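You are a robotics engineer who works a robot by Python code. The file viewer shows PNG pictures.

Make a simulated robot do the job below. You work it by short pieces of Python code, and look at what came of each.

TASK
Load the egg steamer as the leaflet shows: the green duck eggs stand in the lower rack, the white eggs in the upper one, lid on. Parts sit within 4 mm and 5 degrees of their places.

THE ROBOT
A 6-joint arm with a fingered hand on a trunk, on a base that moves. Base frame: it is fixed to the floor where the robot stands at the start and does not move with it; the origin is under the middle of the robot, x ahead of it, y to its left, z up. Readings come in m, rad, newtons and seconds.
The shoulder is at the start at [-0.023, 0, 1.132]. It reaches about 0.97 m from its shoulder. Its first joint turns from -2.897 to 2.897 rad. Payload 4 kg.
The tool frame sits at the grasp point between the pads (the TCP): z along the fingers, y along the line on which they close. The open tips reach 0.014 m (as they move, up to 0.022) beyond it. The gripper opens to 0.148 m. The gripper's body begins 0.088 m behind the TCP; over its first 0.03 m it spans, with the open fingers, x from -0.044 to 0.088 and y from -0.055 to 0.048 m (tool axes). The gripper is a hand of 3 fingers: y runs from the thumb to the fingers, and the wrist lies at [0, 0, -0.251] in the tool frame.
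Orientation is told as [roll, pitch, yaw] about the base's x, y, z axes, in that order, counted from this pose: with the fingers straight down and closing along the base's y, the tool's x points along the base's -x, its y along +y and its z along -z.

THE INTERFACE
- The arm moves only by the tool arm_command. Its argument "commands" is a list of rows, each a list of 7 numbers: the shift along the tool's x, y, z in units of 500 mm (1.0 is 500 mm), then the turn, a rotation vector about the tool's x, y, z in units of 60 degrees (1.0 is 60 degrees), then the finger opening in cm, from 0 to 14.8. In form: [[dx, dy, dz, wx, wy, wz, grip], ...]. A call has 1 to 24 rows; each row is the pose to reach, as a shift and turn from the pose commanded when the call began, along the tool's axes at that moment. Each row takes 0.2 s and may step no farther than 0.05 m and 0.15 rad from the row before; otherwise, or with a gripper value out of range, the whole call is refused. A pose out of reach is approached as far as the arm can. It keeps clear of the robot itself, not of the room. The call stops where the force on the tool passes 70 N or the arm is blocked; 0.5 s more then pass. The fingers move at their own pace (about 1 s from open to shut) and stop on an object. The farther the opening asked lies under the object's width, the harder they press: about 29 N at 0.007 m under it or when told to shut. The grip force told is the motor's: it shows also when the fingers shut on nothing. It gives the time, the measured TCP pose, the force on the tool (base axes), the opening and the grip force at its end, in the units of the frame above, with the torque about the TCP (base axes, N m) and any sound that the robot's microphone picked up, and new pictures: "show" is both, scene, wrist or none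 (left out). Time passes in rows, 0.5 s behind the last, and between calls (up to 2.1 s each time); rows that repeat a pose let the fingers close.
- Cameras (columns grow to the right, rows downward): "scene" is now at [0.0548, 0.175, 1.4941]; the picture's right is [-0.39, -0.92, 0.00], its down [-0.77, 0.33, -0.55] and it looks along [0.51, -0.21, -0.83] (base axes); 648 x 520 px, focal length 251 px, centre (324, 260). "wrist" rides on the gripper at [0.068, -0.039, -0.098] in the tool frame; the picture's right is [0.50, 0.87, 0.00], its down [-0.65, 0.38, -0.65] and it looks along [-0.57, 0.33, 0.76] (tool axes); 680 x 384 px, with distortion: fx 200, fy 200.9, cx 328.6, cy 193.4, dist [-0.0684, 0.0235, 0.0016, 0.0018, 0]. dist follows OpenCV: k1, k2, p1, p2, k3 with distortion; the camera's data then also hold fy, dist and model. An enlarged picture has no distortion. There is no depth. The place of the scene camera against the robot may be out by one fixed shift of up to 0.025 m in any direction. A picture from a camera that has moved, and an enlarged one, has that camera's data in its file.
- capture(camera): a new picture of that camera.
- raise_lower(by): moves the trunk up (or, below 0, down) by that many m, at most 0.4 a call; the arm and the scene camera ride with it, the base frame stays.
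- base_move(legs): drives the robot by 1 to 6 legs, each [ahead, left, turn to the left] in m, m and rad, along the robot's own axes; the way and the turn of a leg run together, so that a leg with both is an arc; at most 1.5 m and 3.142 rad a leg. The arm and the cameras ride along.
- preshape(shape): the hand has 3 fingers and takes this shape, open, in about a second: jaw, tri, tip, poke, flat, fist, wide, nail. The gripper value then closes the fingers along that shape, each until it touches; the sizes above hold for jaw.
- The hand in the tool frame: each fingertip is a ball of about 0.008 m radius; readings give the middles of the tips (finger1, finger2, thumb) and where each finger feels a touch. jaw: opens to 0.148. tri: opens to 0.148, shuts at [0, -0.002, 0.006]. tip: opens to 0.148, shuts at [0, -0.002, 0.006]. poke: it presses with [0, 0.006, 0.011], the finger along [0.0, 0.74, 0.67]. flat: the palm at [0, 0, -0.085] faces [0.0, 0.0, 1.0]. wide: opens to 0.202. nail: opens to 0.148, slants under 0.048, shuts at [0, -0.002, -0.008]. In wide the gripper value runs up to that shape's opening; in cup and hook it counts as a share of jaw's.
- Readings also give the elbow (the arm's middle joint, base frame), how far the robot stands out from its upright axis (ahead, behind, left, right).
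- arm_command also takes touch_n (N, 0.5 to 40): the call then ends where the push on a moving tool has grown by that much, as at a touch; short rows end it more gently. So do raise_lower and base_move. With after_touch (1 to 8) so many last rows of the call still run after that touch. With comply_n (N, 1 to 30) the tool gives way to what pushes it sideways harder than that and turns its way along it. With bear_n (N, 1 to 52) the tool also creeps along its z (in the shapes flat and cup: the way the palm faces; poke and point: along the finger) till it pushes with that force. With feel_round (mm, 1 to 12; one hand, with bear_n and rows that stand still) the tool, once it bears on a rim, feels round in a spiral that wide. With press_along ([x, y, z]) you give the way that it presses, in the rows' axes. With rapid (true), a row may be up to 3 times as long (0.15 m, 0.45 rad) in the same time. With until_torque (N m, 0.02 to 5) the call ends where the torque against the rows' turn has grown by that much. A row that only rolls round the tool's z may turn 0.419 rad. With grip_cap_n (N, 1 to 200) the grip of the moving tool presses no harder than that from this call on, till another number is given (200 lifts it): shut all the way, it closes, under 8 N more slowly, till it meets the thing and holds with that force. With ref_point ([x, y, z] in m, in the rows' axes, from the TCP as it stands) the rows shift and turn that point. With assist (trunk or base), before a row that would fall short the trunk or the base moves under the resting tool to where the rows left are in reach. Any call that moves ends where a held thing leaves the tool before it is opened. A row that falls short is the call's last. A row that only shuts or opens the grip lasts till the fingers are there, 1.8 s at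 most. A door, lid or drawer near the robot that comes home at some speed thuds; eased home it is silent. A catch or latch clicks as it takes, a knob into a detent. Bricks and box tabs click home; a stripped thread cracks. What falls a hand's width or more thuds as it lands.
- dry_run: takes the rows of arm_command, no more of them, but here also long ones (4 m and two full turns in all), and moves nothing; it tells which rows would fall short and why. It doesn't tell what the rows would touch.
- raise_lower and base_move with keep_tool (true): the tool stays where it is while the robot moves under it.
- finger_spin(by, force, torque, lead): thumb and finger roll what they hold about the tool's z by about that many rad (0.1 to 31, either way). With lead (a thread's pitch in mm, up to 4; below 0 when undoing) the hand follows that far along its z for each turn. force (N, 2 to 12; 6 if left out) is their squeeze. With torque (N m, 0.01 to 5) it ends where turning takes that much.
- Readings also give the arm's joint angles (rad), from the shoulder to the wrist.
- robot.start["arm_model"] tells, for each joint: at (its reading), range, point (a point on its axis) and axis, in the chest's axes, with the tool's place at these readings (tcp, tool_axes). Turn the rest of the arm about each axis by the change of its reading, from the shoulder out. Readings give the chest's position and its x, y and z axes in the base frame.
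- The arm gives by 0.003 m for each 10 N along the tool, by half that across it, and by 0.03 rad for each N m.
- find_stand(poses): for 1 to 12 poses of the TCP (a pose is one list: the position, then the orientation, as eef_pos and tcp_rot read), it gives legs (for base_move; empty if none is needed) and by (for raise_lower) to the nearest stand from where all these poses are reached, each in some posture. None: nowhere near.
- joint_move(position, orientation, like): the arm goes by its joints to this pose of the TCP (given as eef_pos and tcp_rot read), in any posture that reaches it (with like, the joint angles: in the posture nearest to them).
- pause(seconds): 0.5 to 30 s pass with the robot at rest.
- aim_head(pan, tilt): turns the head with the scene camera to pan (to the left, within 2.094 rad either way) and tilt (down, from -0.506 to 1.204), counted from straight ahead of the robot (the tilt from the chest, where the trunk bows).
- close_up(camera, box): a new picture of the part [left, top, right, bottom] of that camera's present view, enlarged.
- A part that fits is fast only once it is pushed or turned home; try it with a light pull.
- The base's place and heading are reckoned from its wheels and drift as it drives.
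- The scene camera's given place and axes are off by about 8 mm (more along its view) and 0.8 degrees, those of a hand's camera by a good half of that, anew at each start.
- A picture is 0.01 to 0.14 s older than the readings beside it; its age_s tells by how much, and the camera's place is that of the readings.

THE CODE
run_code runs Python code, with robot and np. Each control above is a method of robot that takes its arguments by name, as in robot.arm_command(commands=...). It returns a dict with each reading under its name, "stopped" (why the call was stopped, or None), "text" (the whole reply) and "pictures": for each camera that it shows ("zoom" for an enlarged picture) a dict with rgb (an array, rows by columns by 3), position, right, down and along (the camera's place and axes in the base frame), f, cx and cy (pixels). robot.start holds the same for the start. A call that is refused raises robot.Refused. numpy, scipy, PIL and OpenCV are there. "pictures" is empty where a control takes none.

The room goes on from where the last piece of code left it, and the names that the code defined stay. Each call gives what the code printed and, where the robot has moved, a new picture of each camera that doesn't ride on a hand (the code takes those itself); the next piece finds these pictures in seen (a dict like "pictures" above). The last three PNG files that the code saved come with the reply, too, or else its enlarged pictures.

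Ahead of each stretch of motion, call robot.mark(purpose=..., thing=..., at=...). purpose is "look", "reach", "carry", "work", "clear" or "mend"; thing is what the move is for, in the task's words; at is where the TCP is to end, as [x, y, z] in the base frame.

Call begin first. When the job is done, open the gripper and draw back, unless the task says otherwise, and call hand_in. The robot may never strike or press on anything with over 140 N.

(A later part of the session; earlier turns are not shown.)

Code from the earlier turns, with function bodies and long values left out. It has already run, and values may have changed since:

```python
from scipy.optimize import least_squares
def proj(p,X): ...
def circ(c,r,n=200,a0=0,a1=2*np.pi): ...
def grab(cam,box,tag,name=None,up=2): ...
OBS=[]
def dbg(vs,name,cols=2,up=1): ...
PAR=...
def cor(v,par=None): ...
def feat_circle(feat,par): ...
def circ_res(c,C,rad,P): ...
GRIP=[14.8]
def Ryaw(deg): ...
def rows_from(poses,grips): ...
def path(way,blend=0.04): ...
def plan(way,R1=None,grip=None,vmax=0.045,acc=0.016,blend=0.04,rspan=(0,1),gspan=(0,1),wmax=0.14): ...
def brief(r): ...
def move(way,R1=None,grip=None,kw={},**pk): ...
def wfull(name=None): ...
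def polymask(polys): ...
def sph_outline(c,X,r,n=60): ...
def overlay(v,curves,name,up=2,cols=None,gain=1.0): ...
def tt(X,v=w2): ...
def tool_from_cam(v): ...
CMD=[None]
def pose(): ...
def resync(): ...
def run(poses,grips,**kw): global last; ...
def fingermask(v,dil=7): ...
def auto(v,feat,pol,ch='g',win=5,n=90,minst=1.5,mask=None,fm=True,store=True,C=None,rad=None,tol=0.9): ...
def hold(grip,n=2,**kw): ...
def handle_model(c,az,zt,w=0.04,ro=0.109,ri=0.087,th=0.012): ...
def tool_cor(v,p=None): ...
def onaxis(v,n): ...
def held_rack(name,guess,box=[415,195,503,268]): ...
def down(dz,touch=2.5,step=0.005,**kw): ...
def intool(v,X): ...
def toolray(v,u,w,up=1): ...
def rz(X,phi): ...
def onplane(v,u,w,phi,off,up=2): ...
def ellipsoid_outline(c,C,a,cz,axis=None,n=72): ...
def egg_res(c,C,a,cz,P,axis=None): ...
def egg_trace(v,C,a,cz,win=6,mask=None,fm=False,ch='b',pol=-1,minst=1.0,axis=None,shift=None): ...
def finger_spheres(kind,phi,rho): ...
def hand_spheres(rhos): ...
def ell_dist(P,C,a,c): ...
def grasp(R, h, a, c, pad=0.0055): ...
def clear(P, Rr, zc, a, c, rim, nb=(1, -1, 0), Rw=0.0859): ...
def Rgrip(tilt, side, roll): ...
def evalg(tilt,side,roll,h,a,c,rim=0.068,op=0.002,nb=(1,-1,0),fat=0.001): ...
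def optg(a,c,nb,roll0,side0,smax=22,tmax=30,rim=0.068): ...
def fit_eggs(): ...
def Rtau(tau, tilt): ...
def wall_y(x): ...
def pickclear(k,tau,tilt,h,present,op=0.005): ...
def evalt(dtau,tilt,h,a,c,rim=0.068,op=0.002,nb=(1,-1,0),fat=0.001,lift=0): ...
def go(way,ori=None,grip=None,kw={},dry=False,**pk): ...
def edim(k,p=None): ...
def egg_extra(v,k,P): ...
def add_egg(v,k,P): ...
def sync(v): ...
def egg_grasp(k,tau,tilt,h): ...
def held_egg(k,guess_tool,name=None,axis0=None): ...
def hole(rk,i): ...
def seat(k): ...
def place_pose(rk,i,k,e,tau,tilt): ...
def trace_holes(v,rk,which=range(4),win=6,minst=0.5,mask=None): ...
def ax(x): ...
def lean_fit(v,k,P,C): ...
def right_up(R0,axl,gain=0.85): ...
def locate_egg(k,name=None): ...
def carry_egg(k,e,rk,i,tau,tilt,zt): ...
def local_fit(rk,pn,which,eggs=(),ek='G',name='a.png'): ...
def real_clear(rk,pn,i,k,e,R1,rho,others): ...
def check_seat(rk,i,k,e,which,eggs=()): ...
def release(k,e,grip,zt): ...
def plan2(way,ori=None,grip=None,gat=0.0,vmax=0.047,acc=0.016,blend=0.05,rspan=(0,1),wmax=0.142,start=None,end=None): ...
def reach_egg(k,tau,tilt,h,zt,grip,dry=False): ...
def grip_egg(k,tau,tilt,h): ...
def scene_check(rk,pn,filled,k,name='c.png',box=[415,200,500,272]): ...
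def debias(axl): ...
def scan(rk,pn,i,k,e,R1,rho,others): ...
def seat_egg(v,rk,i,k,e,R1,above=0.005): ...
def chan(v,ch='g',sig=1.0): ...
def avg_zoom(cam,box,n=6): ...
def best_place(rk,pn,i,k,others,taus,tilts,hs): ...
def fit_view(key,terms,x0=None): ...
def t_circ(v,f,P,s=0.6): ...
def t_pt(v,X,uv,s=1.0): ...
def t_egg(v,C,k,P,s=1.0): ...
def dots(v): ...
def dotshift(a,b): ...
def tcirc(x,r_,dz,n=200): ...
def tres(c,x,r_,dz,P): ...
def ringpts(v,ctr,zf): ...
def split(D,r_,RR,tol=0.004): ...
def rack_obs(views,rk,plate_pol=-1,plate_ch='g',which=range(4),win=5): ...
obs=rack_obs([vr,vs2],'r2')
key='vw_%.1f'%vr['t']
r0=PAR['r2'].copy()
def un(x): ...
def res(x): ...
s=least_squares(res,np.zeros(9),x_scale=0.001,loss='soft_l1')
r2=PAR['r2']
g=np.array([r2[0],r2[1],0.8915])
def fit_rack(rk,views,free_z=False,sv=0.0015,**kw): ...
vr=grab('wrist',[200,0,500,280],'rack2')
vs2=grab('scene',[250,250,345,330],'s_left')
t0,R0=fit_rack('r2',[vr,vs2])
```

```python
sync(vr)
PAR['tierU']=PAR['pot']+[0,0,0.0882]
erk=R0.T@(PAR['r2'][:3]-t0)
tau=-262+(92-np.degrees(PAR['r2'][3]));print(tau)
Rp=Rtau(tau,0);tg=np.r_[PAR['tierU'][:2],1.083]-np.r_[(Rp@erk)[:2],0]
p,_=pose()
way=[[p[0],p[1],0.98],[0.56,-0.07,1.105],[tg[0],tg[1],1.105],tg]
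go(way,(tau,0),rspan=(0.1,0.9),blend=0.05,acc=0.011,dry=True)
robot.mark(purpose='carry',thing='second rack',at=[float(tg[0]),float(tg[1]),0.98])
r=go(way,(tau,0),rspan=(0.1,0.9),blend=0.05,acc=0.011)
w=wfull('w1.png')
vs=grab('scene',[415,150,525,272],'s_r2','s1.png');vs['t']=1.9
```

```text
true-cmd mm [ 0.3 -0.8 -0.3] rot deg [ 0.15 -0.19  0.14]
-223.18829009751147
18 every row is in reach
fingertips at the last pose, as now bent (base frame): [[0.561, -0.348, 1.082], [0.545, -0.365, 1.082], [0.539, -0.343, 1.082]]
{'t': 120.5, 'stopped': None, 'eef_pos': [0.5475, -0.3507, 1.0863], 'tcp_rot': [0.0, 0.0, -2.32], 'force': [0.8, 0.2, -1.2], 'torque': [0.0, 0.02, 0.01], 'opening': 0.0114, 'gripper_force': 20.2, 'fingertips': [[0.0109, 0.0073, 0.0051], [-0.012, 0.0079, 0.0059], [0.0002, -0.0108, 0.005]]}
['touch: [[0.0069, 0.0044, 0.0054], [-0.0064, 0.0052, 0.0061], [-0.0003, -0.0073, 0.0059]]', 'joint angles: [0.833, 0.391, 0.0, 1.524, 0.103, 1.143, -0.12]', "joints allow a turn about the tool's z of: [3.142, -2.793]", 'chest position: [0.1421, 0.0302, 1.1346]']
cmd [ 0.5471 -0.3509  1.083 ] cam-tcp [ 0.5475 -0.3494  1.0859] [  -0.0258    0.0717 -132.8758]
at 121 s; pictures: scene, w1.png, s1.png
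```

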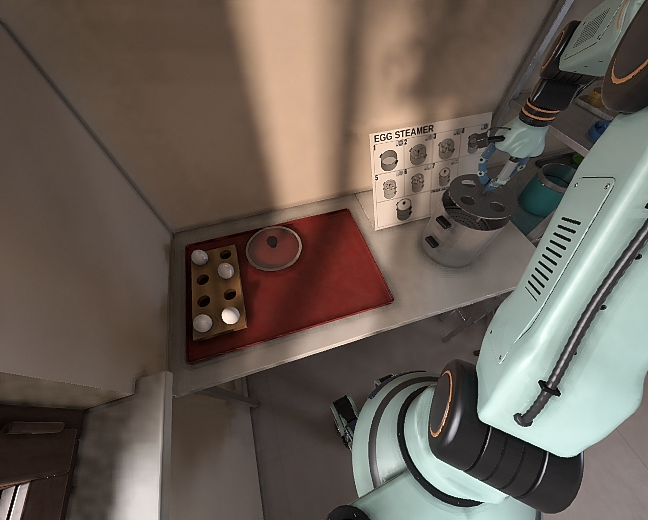

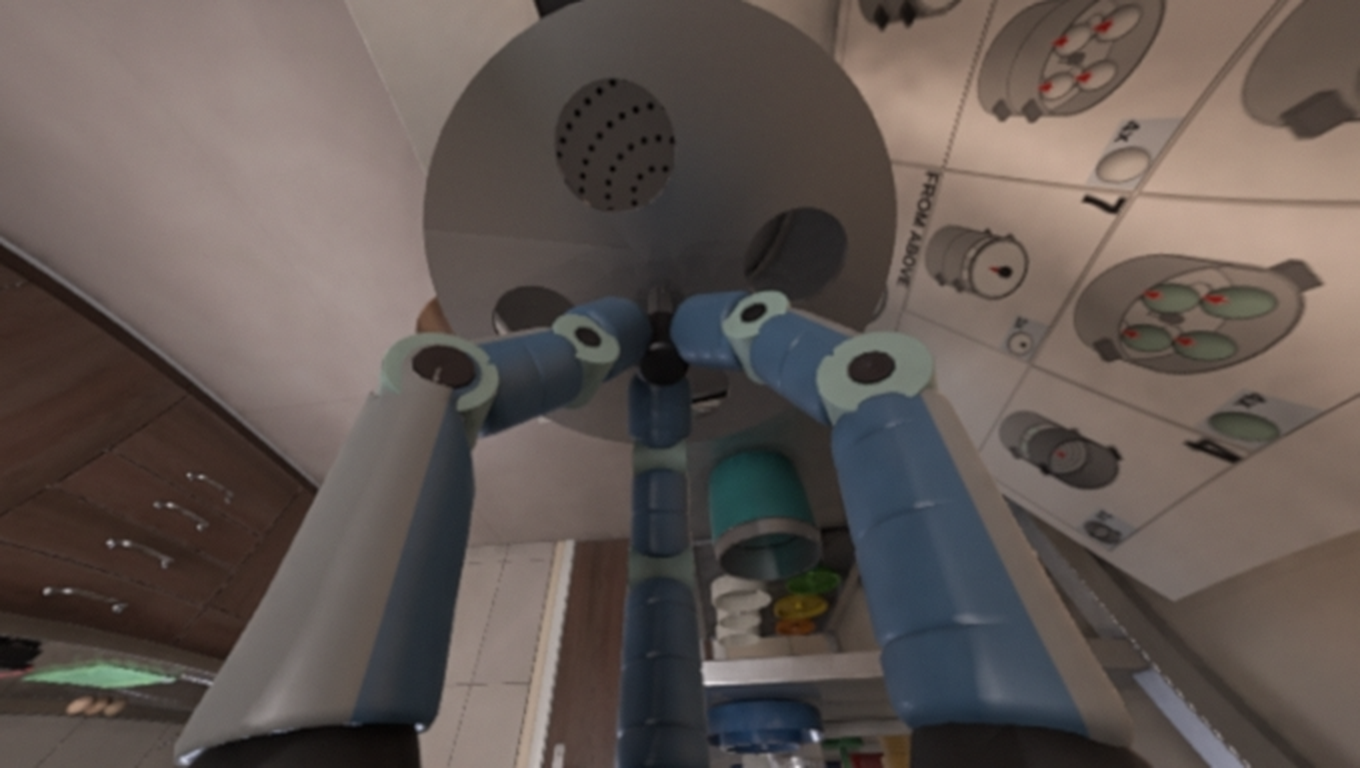

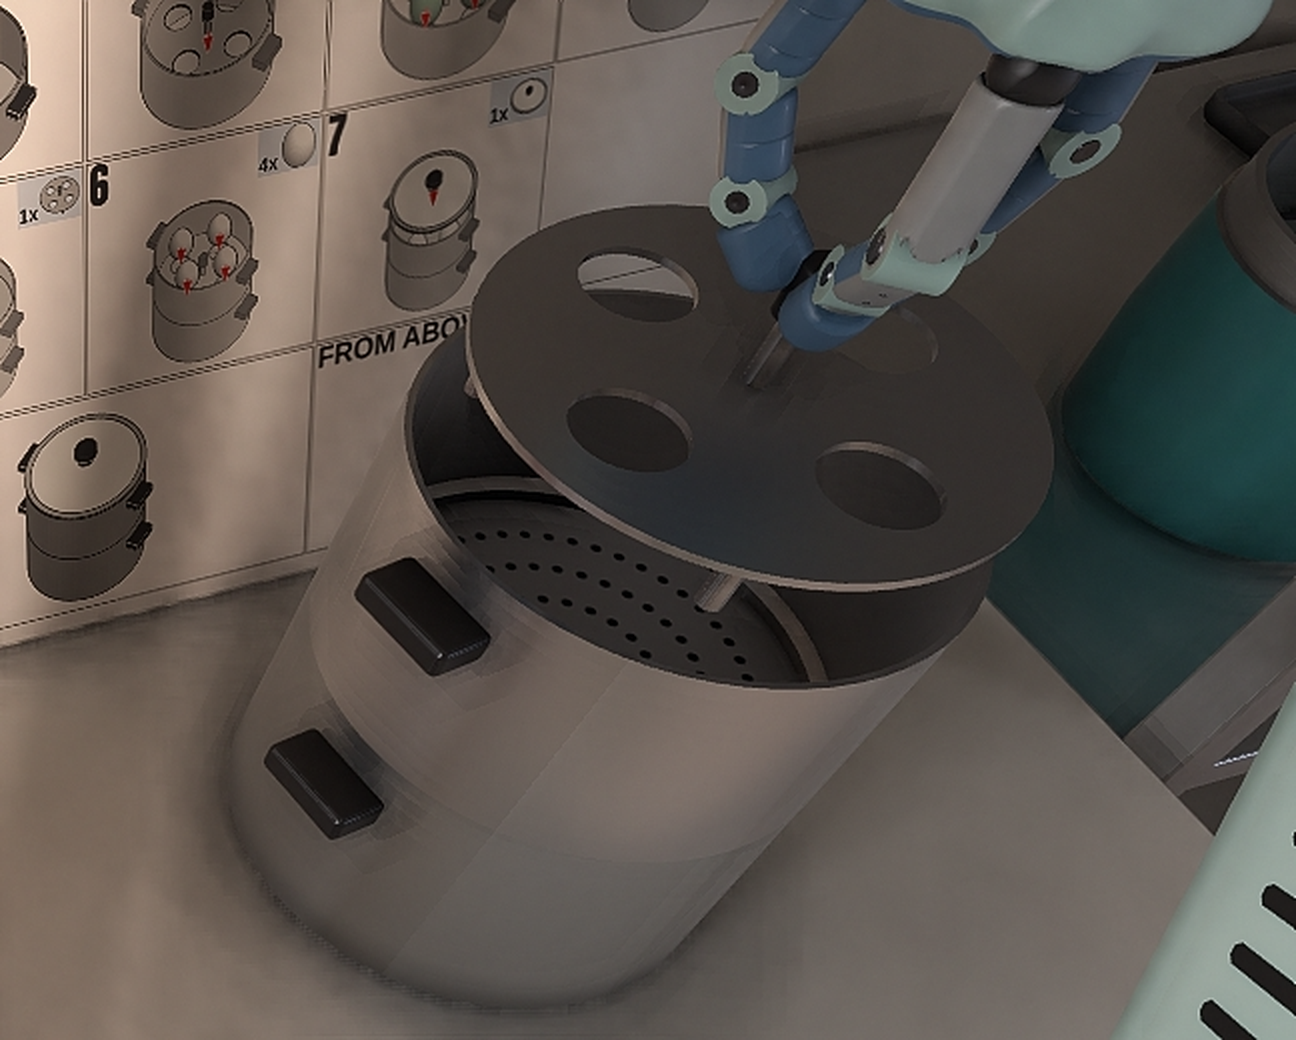

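```python
vr=grab('wrist',[200,0,500,280],'rack2')
t0,R0=tool_cor(vr)
PAR['r2h']=np.r_[t0+R0@erk,np.radians(92)];print(PAR['r2h'])
def rack_curves(c,rk): return [proj(c,circ(*feat_circle((rk,'h%d'%i),PAR))) for i in range(4)]+[proj(c,circ(PAR[rk][:3],0.0831,200))]
cs=cor(vs)
overlay(vs,rack_curves(cs,'r2h')+[proj(cs,circ(PAR['tierU'],0.0884,200)),proj(cs,circ(PAR['tierU'],0.0859,200))],'s2.png',gain=1.5,cols=[(0,255,0)]*5+[(255,0,0)]*2)
overlay(vr,rack_curves(cor(vr),'r2h'),'w2.png',gain=1.5)
```

```text
[ 0.5481 -0.3506  1.0431  1.6057]
at 121 s; pictures: s2.png, w2.png
```

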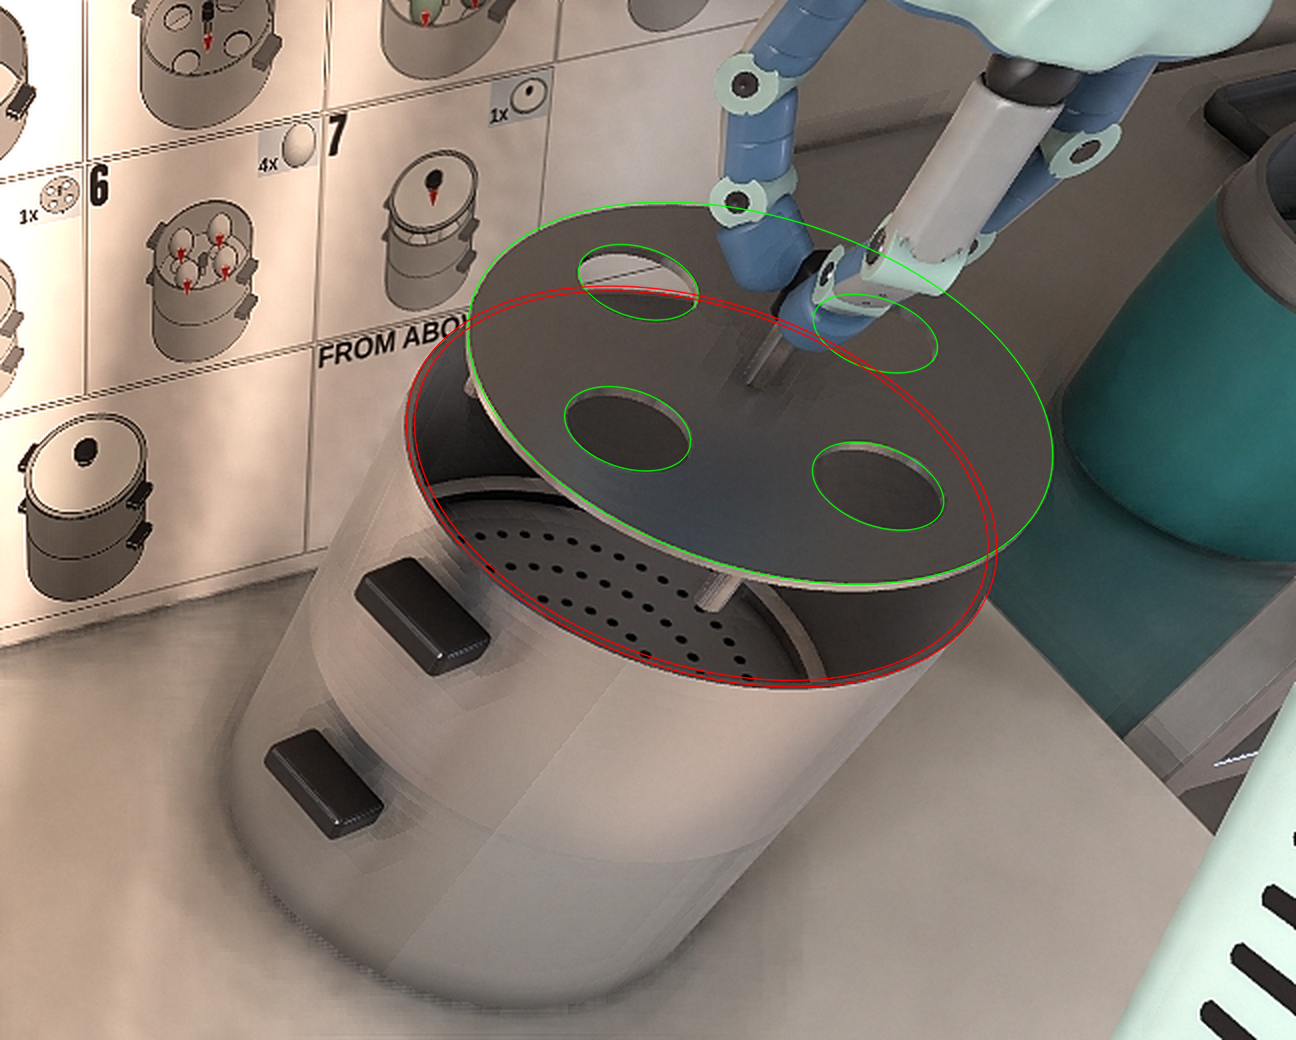

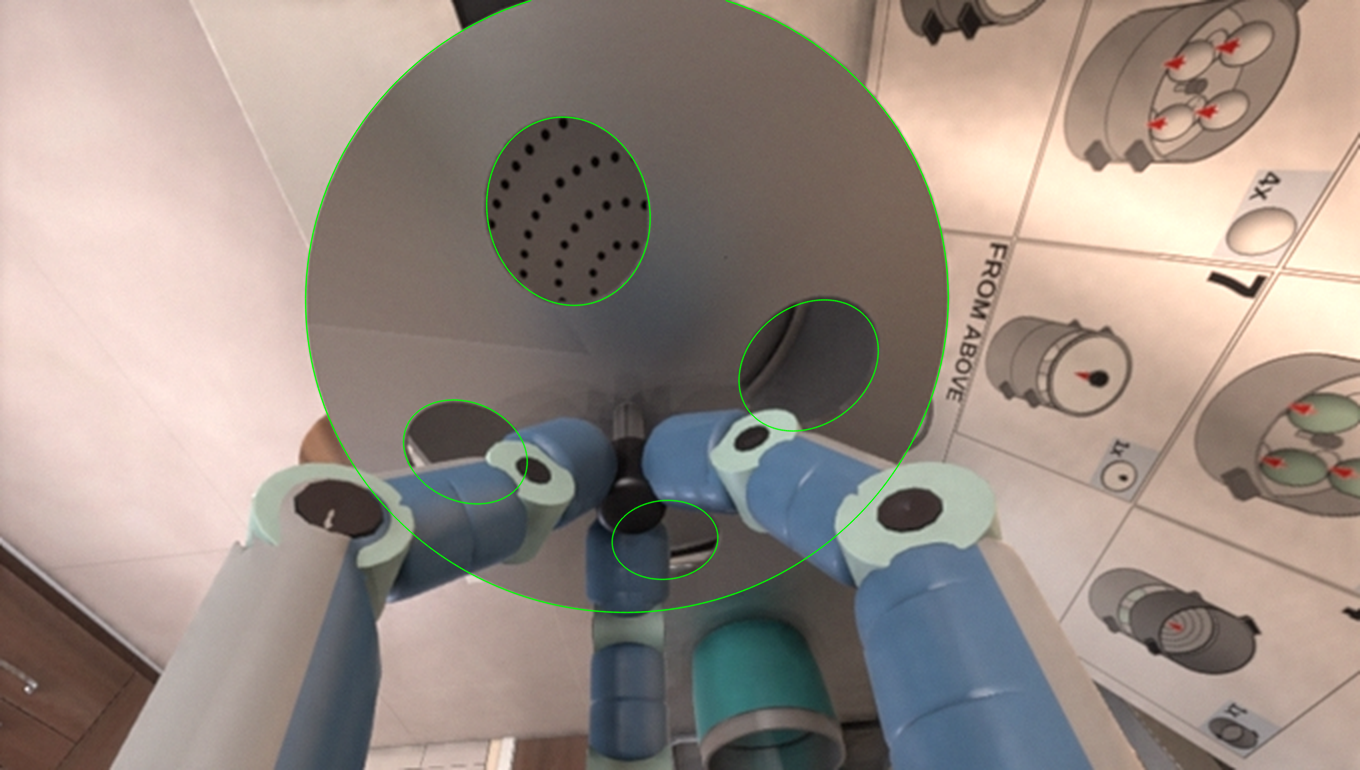

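```python
p,R=pose()
d=PAR['tierU'][:2]-np.array([0.5481,-0.3511])
p1=np.r_[p[:2]+d,0.989]
r=move([np.r_[p1[:2],1.06],p1],None,None,acc=0.006,vmax=0.016,blend=0.015)
vr=grab('wrist',[200,0,500,280],'rack2');vp=grab('wrist',[100,0,600,384],'tier')
vs=grab('scene',[415,165,520,272],'s_r2');vs['t']=1.9
t0,R0=tool_cor(vr)
PAR['r2h']=np.r_[t0+R0@erk,np.radians(92)];print(PAR['r2h'])
cs=cor(vs)
overlay(vs,rack_curves(cs,'r2h')+[proj(cs,circ(PAR['tierU'],0.0884,200)),proj(cs,circ(PAR['tierU'],0.0859,200))],'s2.png',gain=1.8,cols=[(0,255,0)]*5+[(255,0,0)]*2)
cs=cor(vp)
def vis(c,X): return X[((X-c['position'])@c['along'])>0.02]
overlay(vp,rack_curves(cs,'r2h')+[proj(cs,vis(cs,circ(PAR['tierU'],0.0884,200))),proj(cs,vis(cs,circ(PAR['tierU'],0.0859,200)))],'w2.png',gain=1.5,cols=[(0,255,0)]*5+[(255,0,0)]*2)
```

```text
{'t': 122.8, 'stopped': None, 'eef_pos': [0.5472, -0.3525, 0.9928], 'tcp_rot': [0.002, 0.0, -2.32], 'force': [0.0, -0.4, -2.4], 'torque': [-0.01, -0.03, 0.0], 'opening': 0.0114, 'gripper_force': 19.9, 'fingertips': [[0.0109, 0.0073, 0.0051], [-0.0117, 0.0067, 0.005], [0.0002, -0.0108, 0.005]]}
['touch: [[0.0076, 0.0048, 0.0045], [-0.0072, 0.005, 0.0048], [0.0002, -0.0059, 0.005]]', 'joint angles: [0.82, 0.496, 0.0, 1.639, 0.115, 0.922, -0.134]', "joints allow a turn about the tool's z of: [3.142, -2.793]", 'chest position: [0.1421, 0.0302, 1.1346]']
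cmd [ 0.5466 -0.3518  0.989 ] cam-tcp [ 0.5467 -0.3515  0.9915] [   0.1405    0.0978 -133.0497]
[ 0.5474 -0.3527  0.9487  1.6057]
at 123 s; pictures: scene, s2.png, w2.png
```

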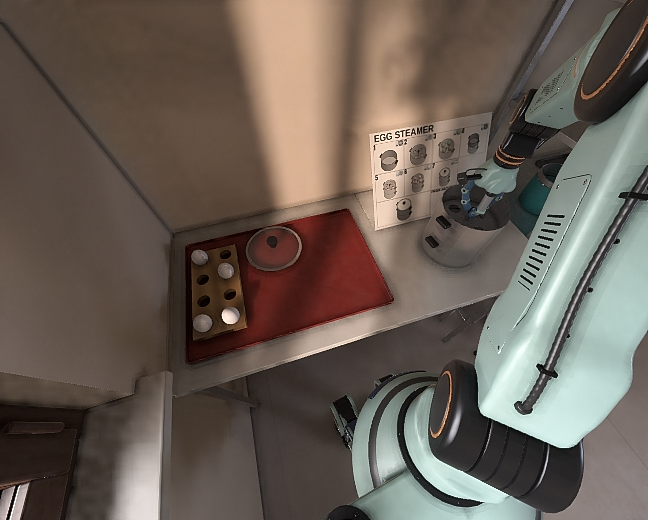

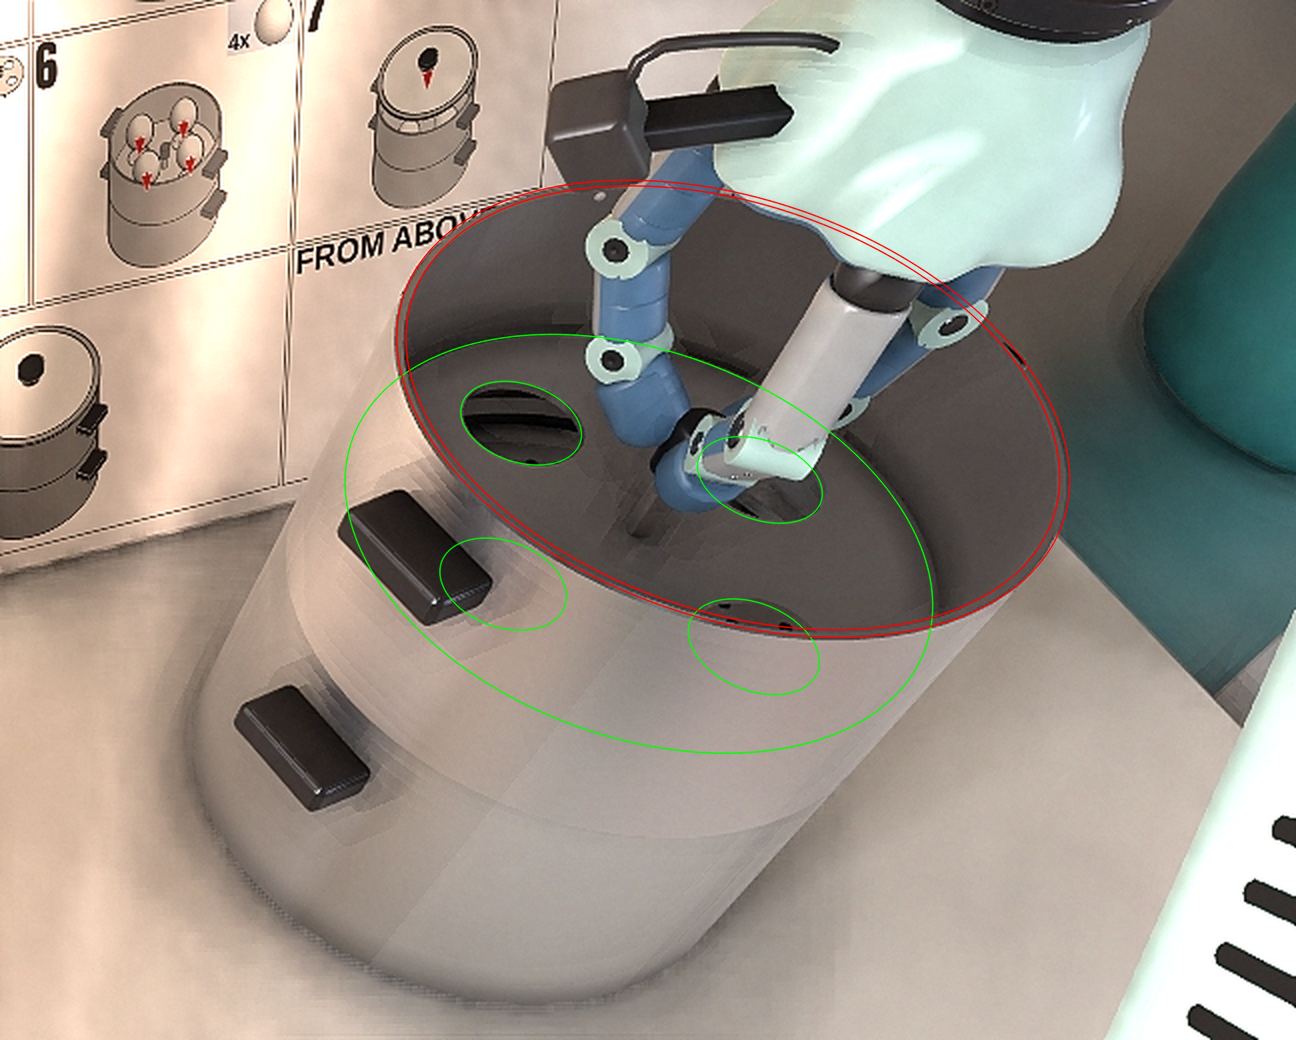

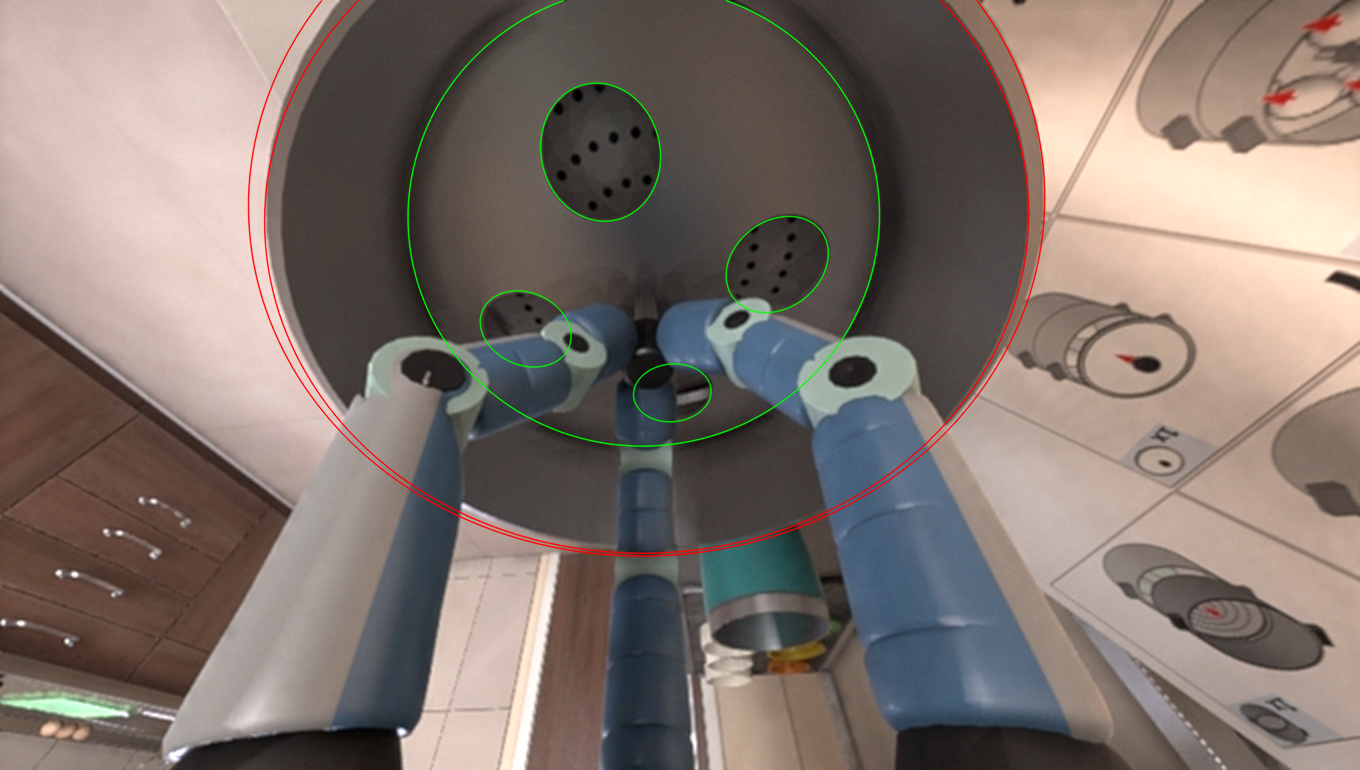

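```python
vp['dbg']=[]
P,x=auto(vp,('tierU','rim'),1,'l',n=200,win=10,minst=0.8,store=False,tol=2.0)
c=cor(vp)
s=least_squares(lambda y:circ_res(c,y,0.0859,P),PAR['tierU'],x_scale=0.001,loss='cauchy');print(s.x-PAR['tierU'],np.sqrt(np.mean(s.fun**2)))
print('rack - tier (wrist)',PAR['r2h'][:3]-s.x)
# scene: tier rim and rack hole h0
vs['dbg']=[]
auto(vs,('r2h','h3'),1,'l',n=48,win=4,minst=0.5,store=False,fm=False)
dbg([vp,vs],'a.png')
```

```text
('tierU', 'rim') 79 shift mm [ 1.2  3.5 -1.8]
[ 0.0009  0.0021 -0.0018] 0.5086537720285895
rack - tier (wrist) [-0.0011 -0.0028 -0.0544]
('r2h', 'h3') 46 shift mm [-0.5 -0.6  0.1]
at 123 s; pictures: a.png
```

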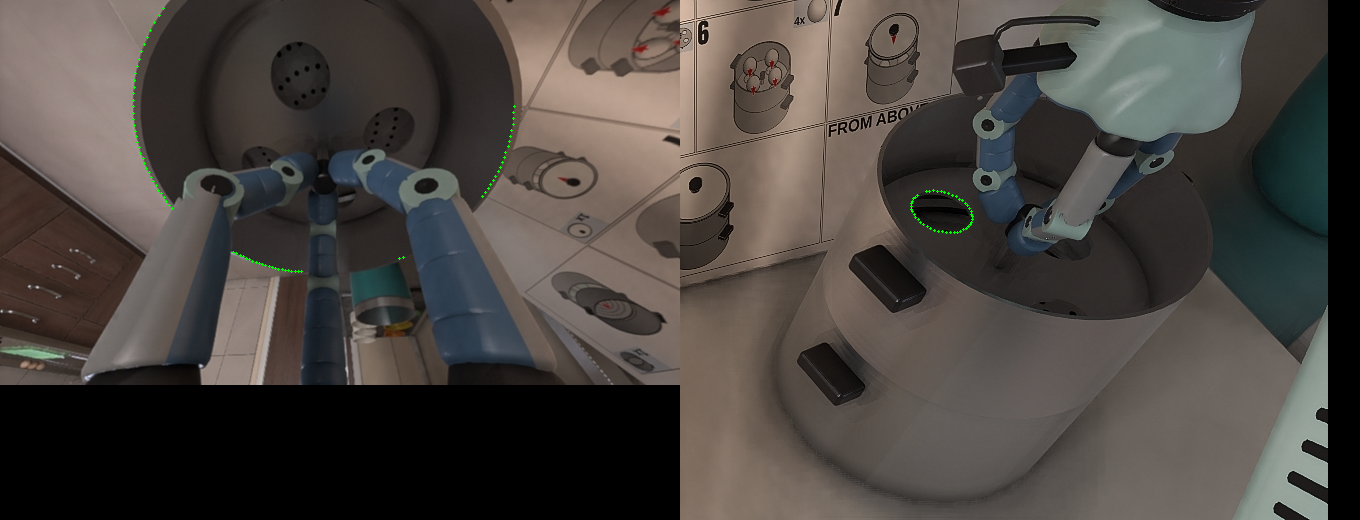

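```python
p,R=pose()
poses=[(p+np.array([0.0008*s,0.002*s,-dz]),R) for s,dz in [(0.7,0.002),(1,0.0055),(1,0.009),(1,0.0125),(1,0.016),(1,0.0195)]]
r=run(poses,[GRIP[0]]*len(poses),touch_n=3.5)
vr=grab('wrist',[200,0,500,280],'rack2');vp=grab('wrist',[100,0,600,384],'tier')
vs=grab('scene',[415,165,520,272],'s_r2');vs['t']=1.9
t0,R0=tool_cor(vr)
PAR['r2h']=np.r_[t0+R0@erk,np.radians(92)];print(PAR['r2h'])
P,x=auto(vp,('tierU','rim'),1,'l',n=200,win=10,minst=0.8,store=False,tol=2.0)
c=cor(vp)
s=least_squares(lambda y:circ_res(c,y,0.0859,P),PAR['tierU'],x_scale=0.001,loss='cauchy');print(s.x-PAR['tierU'],np.sqrt(np.mean(s.fun**2)))
print('rack - tier (wrist)',PAR['r2h'][:3]-s.x)
auto(vs,('r2h','h3'),1,'l',n=48,win=4,minst=0.5,store=False,fm=False)
overlay(vr,rack_curves(cor(vr),'r2h'),'w2.png',gain=1.5)
dbg([vp,vs],'a.png')
```

```text
{'t': 124.5, 'stopped': "stopped in row 6: the force on the tool changed by as much as was asked; the commanded pose now lies on the row's line, as far along as the tool got", 'eef_pos': [0.5491, -0.3515, 0.9789], 'tcp_rot': [0.002, 0.0, -2.32], 'force': [0.5, 0.0, 0.1], 'torque': [-0.03, -0.04, 0.0], 'opening': 0.012, 'gripper_force': 20.4, 'fingertips': [[0.0107, 0.0087, 0.0059], [-0.0112, 0.0084, 0.0046], [0.0002, -0.0108, 0.005]]}
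['touch: [[0.0072, 0.005, 0.0052], [-0.0069, 0.0051, 0.0047], [0.0003, -0.0057, 0.0052]]', 'joint angles: [0.813, 0.515, 0.0, 1.653, 0.119, 0.888, -0.134]', "joints allow a turn about the tool's z of: [3.142, -2.793]", 'chest position: [0.1421, 0.0302, 1.1346]', "stopped in row 6: the force on the tool changed by as much as was asked; the commanded pose now lies on the row's line, as far along as the tool got"]
cmd [ 0.5486 -0.3505  0.9779] cam-tcp [ 0.5481 -0.3494  0.9769] [   0.0598    0.0268 -132.9944]
[ 0.5487 -0.3506  0.9342  1.6057]
('tierU', 'rim') 70 shift mm [ 1.1  4.4 -2.4]
[ 0.0007  0.0024 -0.0018] 0.5655700042179247
rack - tier (wrist) [ 0.0004 -0.001  -0.0689]
('r2h', 'h3') 39 shift mm [ 0.  -1.4  0.1]
at 125 s; pictures: scene, w2.png, a.png
```

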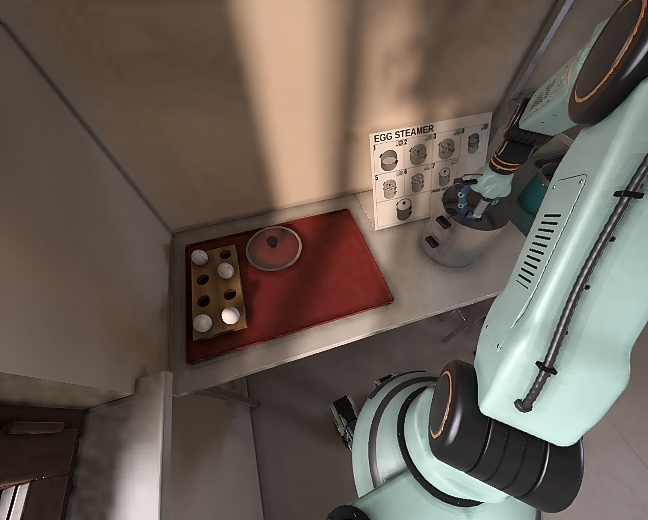

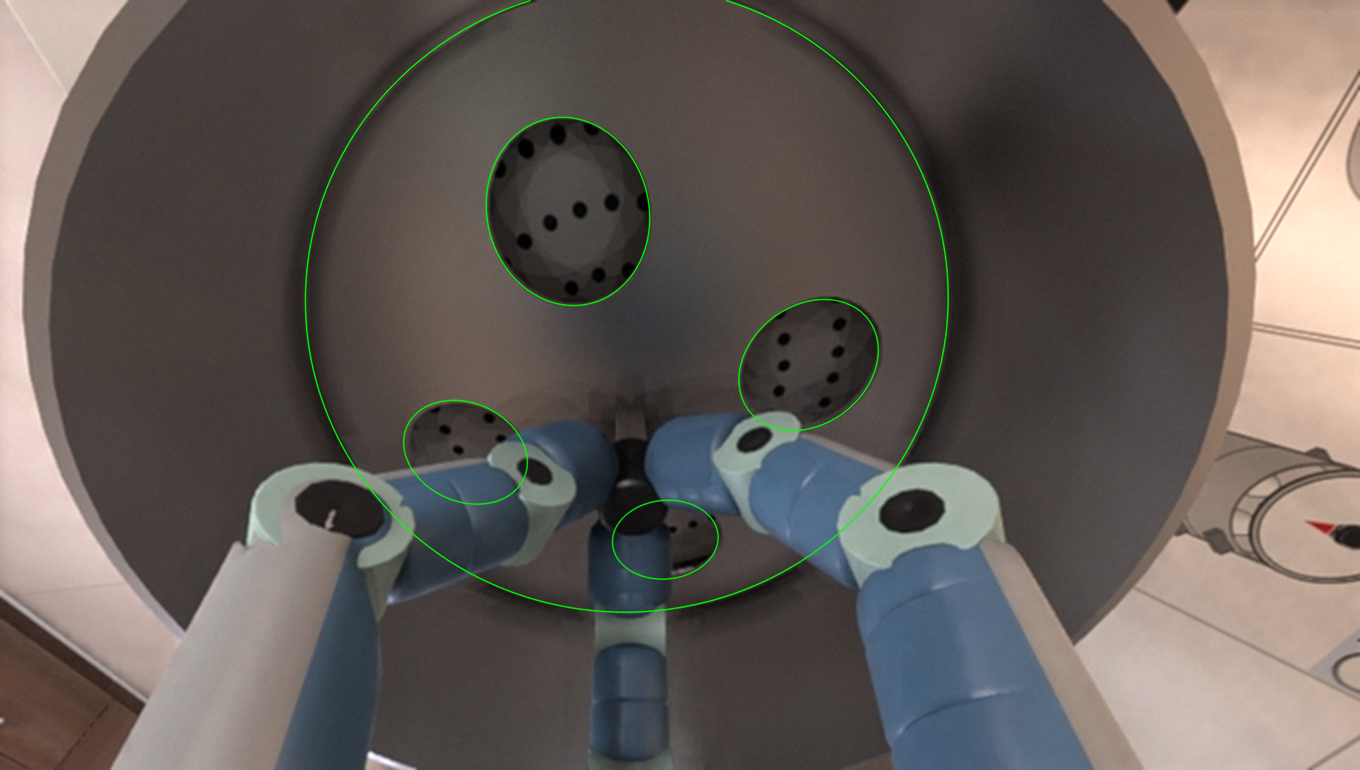

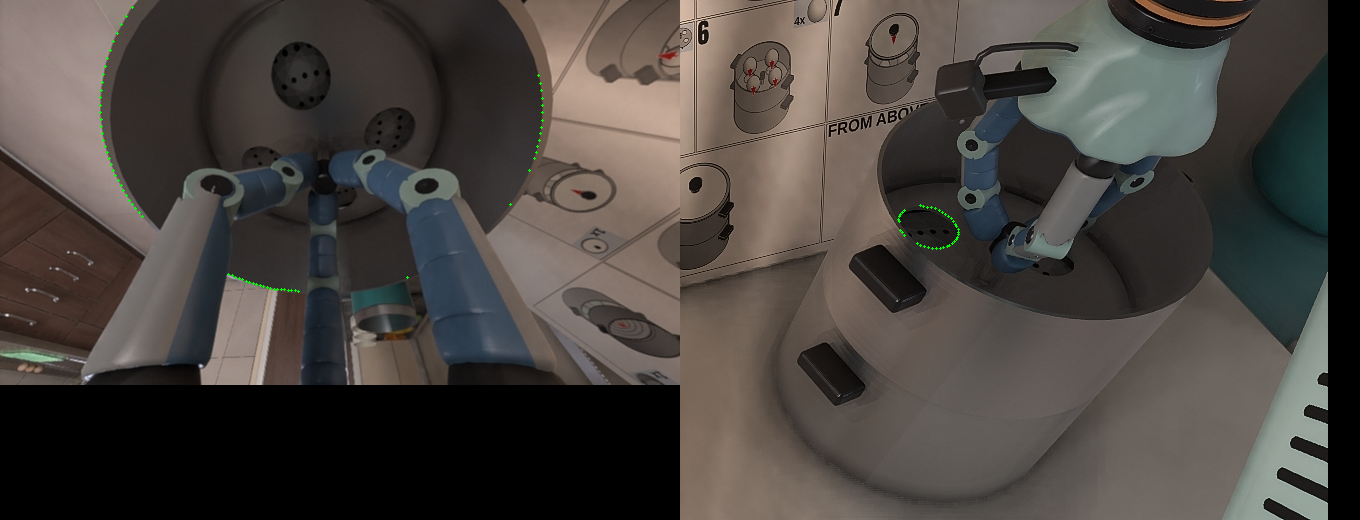

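```python
p,R=pose()
robot.mark(purpose='clear',thing='second rack',at=[float(p[0]),float(p[1]),1.07])
r=hold(4.0,1)
vr=grab('wrist',[200,0,500,280],'rack2');vp=grab('wrist',[60,0,620,384],'tier')
vs=grab('scene',[415,165,520,272],'s_r2');vs['t']=1.9
PAR['tierU']=np.array([0.5473,-0.3517,1.0049])
PAR['rU']=np.array([0.5483,-0.3520,0.9355,np.radians(2.0)])
overlay(vr,rack_curves(cor(vr),'rU'),'w2.png',gain=1.5)
```

```text
{'t': 125.8, 'stopped': None, 'eef_pos': [0.5491, -0.3516, 0.9788], 'tcp_rot': [0.002, 0.0, -2.32], 'force': [-0.1, -0.3, 0.3], 'torque': [0.0, -0.03, 0.01], 'opening': 0.0415, 'gripper_force': 0.0, 'fingertips': [[0.0242, 0.0139, 0.0055], [-0.0236, 0.0139, 0.0054], [0.0006, -0.0286, 0.0043]]}
['mean force: [-0.07, 0.12, 0.39]', 'joint angles: [0.813, 0.515, 0.0, 1.653, 0.119, 0.888, -0.133]', "joints allow a turn about the tool's z of: [3.142, -2.793]", 'chest position: [0.1421, 0.0301, 1.1346]']
cmd [ 0.5486 -0.3505  0.9779] cam-tcp [ 0.5481 -0.3495  0.9768] [   0.0299    0.0055 -133.0005]
at 126 s; pictures: scene, w2.png
```

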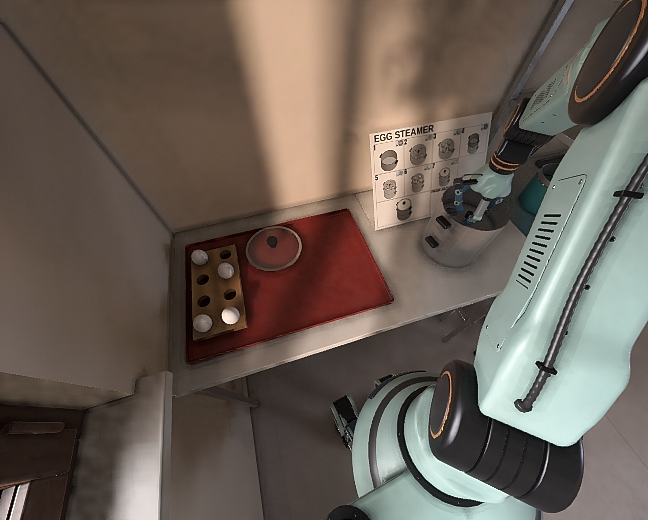

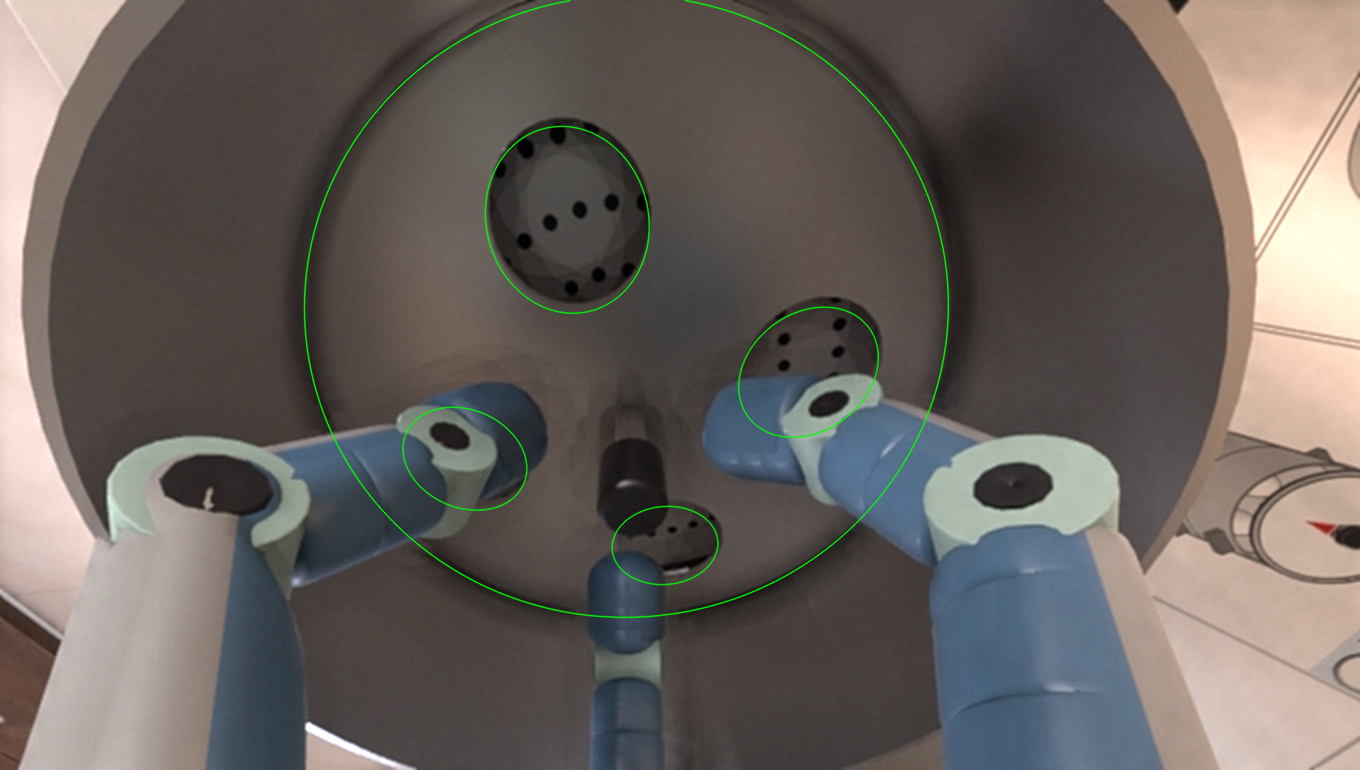

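```python
n0=len(OBS)
for v in (vr,vp,vs): v['dbg']=[]
trace_holes(vr,'rU',[0,1,3],win=8)
auto(vp,('tierU','rim'),1,'l',n=200,win=12,minst=0.8,tol=2.0)
auto(vs,('rU','h0'),1,'l',n=48,win=4,minst=0.5,fm=False)
obs=OBS[n0:];del OBS[n0:]
key='vw_%.1f'%vr['t'];r0=PAR['rU'].copy()
def un(x):
    p=dict(PAR);p[key]=x[:6];p['rU']=r0+[x[6],x[7],x[9],x[8]];return p
def res(x):
    p=un(x);out=[x[:3]/0.0025,x[3:6]/0.003,[x[9]/0.002]]
    for v,f,P in obs: out.append(circ_res(cor(v,p),*feat_circle(f,p),P)/0.6*np.sqrt(min(1,16/len(P))))
    return np.concatenate(out)
s=least_squares(res,np.zeros(10),x_scale=0.001,loss='soft_l1');PAR.update(un(s.x));print(s.x,round(s.cost,1),PAR['rU'],np.degrees(PAR['rU'][3]),'rack-tier',PAR['rU'][:3]-PAR['tierU'])
dbg([vr,vp,vs],'a.png')
sync(vr)
print('seat',seat('W'),edim('W'))
for i,others,taus in [(3,[],range(-130,-96,4)),(2,[3],range(-224,-186,4)),(1,[3,2],range(-314,-276,4)),(0,[1,2,3],range(-402,-316,4))]:
    print('hole',i);best_place('rU','tierU',i,'W',others,taus,[20,23,26,28],[0.005,0.007])
```

```text
('rU', 'h0') 23 shift mm [ 0.9  2.3 -0.1]
('rU', 'h1') 31 shift mm [ 0.9  1.5 -0.4]
('rU', 'h3') 18 shift mm [ 1.9  2.3 -0.2]
('tierU', 'rim') 78 shift mm [ 1.6  3.9 -2.3]
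('rU', 'h0') 35 shift mm [-0.4  1.3  0.1]
[ 0.0001 -0.0017  0.0014  0.0014  0.0123  0.0074  0.0002 -0.0006  0.0196 -0.0006] 18.6 [ 0.5485 -0.3526  0.9349  0.0545] 3.1215426606412677 rack-tier [ 0.0012 -0.0009 -0.07  ]
true-cmd mm [-1.  -0.8  0.4] rot deg [0.14 0.77 0.35]
seat 0.015766172234465806 (np.float64(0.02142873600827243), np.float64(0.028307736786517136))
hole 3
(0.005, 28, -110, array([3.4, 7.7]), array([12., 12., -2.]))
(0.005, 28, -106, array([ 2.9, 11.1]), array([12., 12., -2.]))
(0.007, 28, -110, array([4.2, 7.3]), array([15., 15.,  1.]))
(0.007, 28, -106, array([ 3.8, 10.7]), array([15., 15.,  1.]))
hole 2
(0.005, 28, -200, array([5.3, 7.7, 5.8]), array([12., 12., -2.]))
(0.005, 26, -204, array([ 3.7,  4.4, 10.4]), array([11., 11., -1.]))
(0.007, 28, -200, array([6.2, 7.3, 6.2]), array([15., 15.,  1.]))
(0.007, 26, -200, array([4.6, 7.5, 7.2]), array([14., 14.,  2.]))
hole 1
(0.005, 28, -290, array([ 4.8,  7.7, 20.1,  5.8]), array([12., 12., -2.]))
(0.005, 28, -294, array([ 5.3,  4.3, 16.9,  9.5]), array([12., 12., -2.]))
(0.007, 28, -290, array([ 5.7,  7.3, 20.7,  6.2]), array([15., 15.,  1.]))
(0.007, 26, -294, array([ 4.5,  4.1, 19.3, 10.6]), array([14., 14.,  2.]))
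hole 0
(0.005, 26, -386, array([ 1.7,  2.7, 12.2, 17.2,  0.4]), array([11., 11., -1.]))
(0.005, 28, -386, array([ 2.7,  2.5, 11.3, 15.4,  0.3]), array([12., 12., -2.]))
(0.007, 26, -386, array([ 2.9,  2.4, 12.4, 17.9,  1.2]), array([14., 14.,  2.]))
(0.007, 28, -386, array([ 2.8,  2.1, 11.6, 16. ,  1. ]), array([15., 15.,  1.]))
at 126 s; pictures: a.png
```

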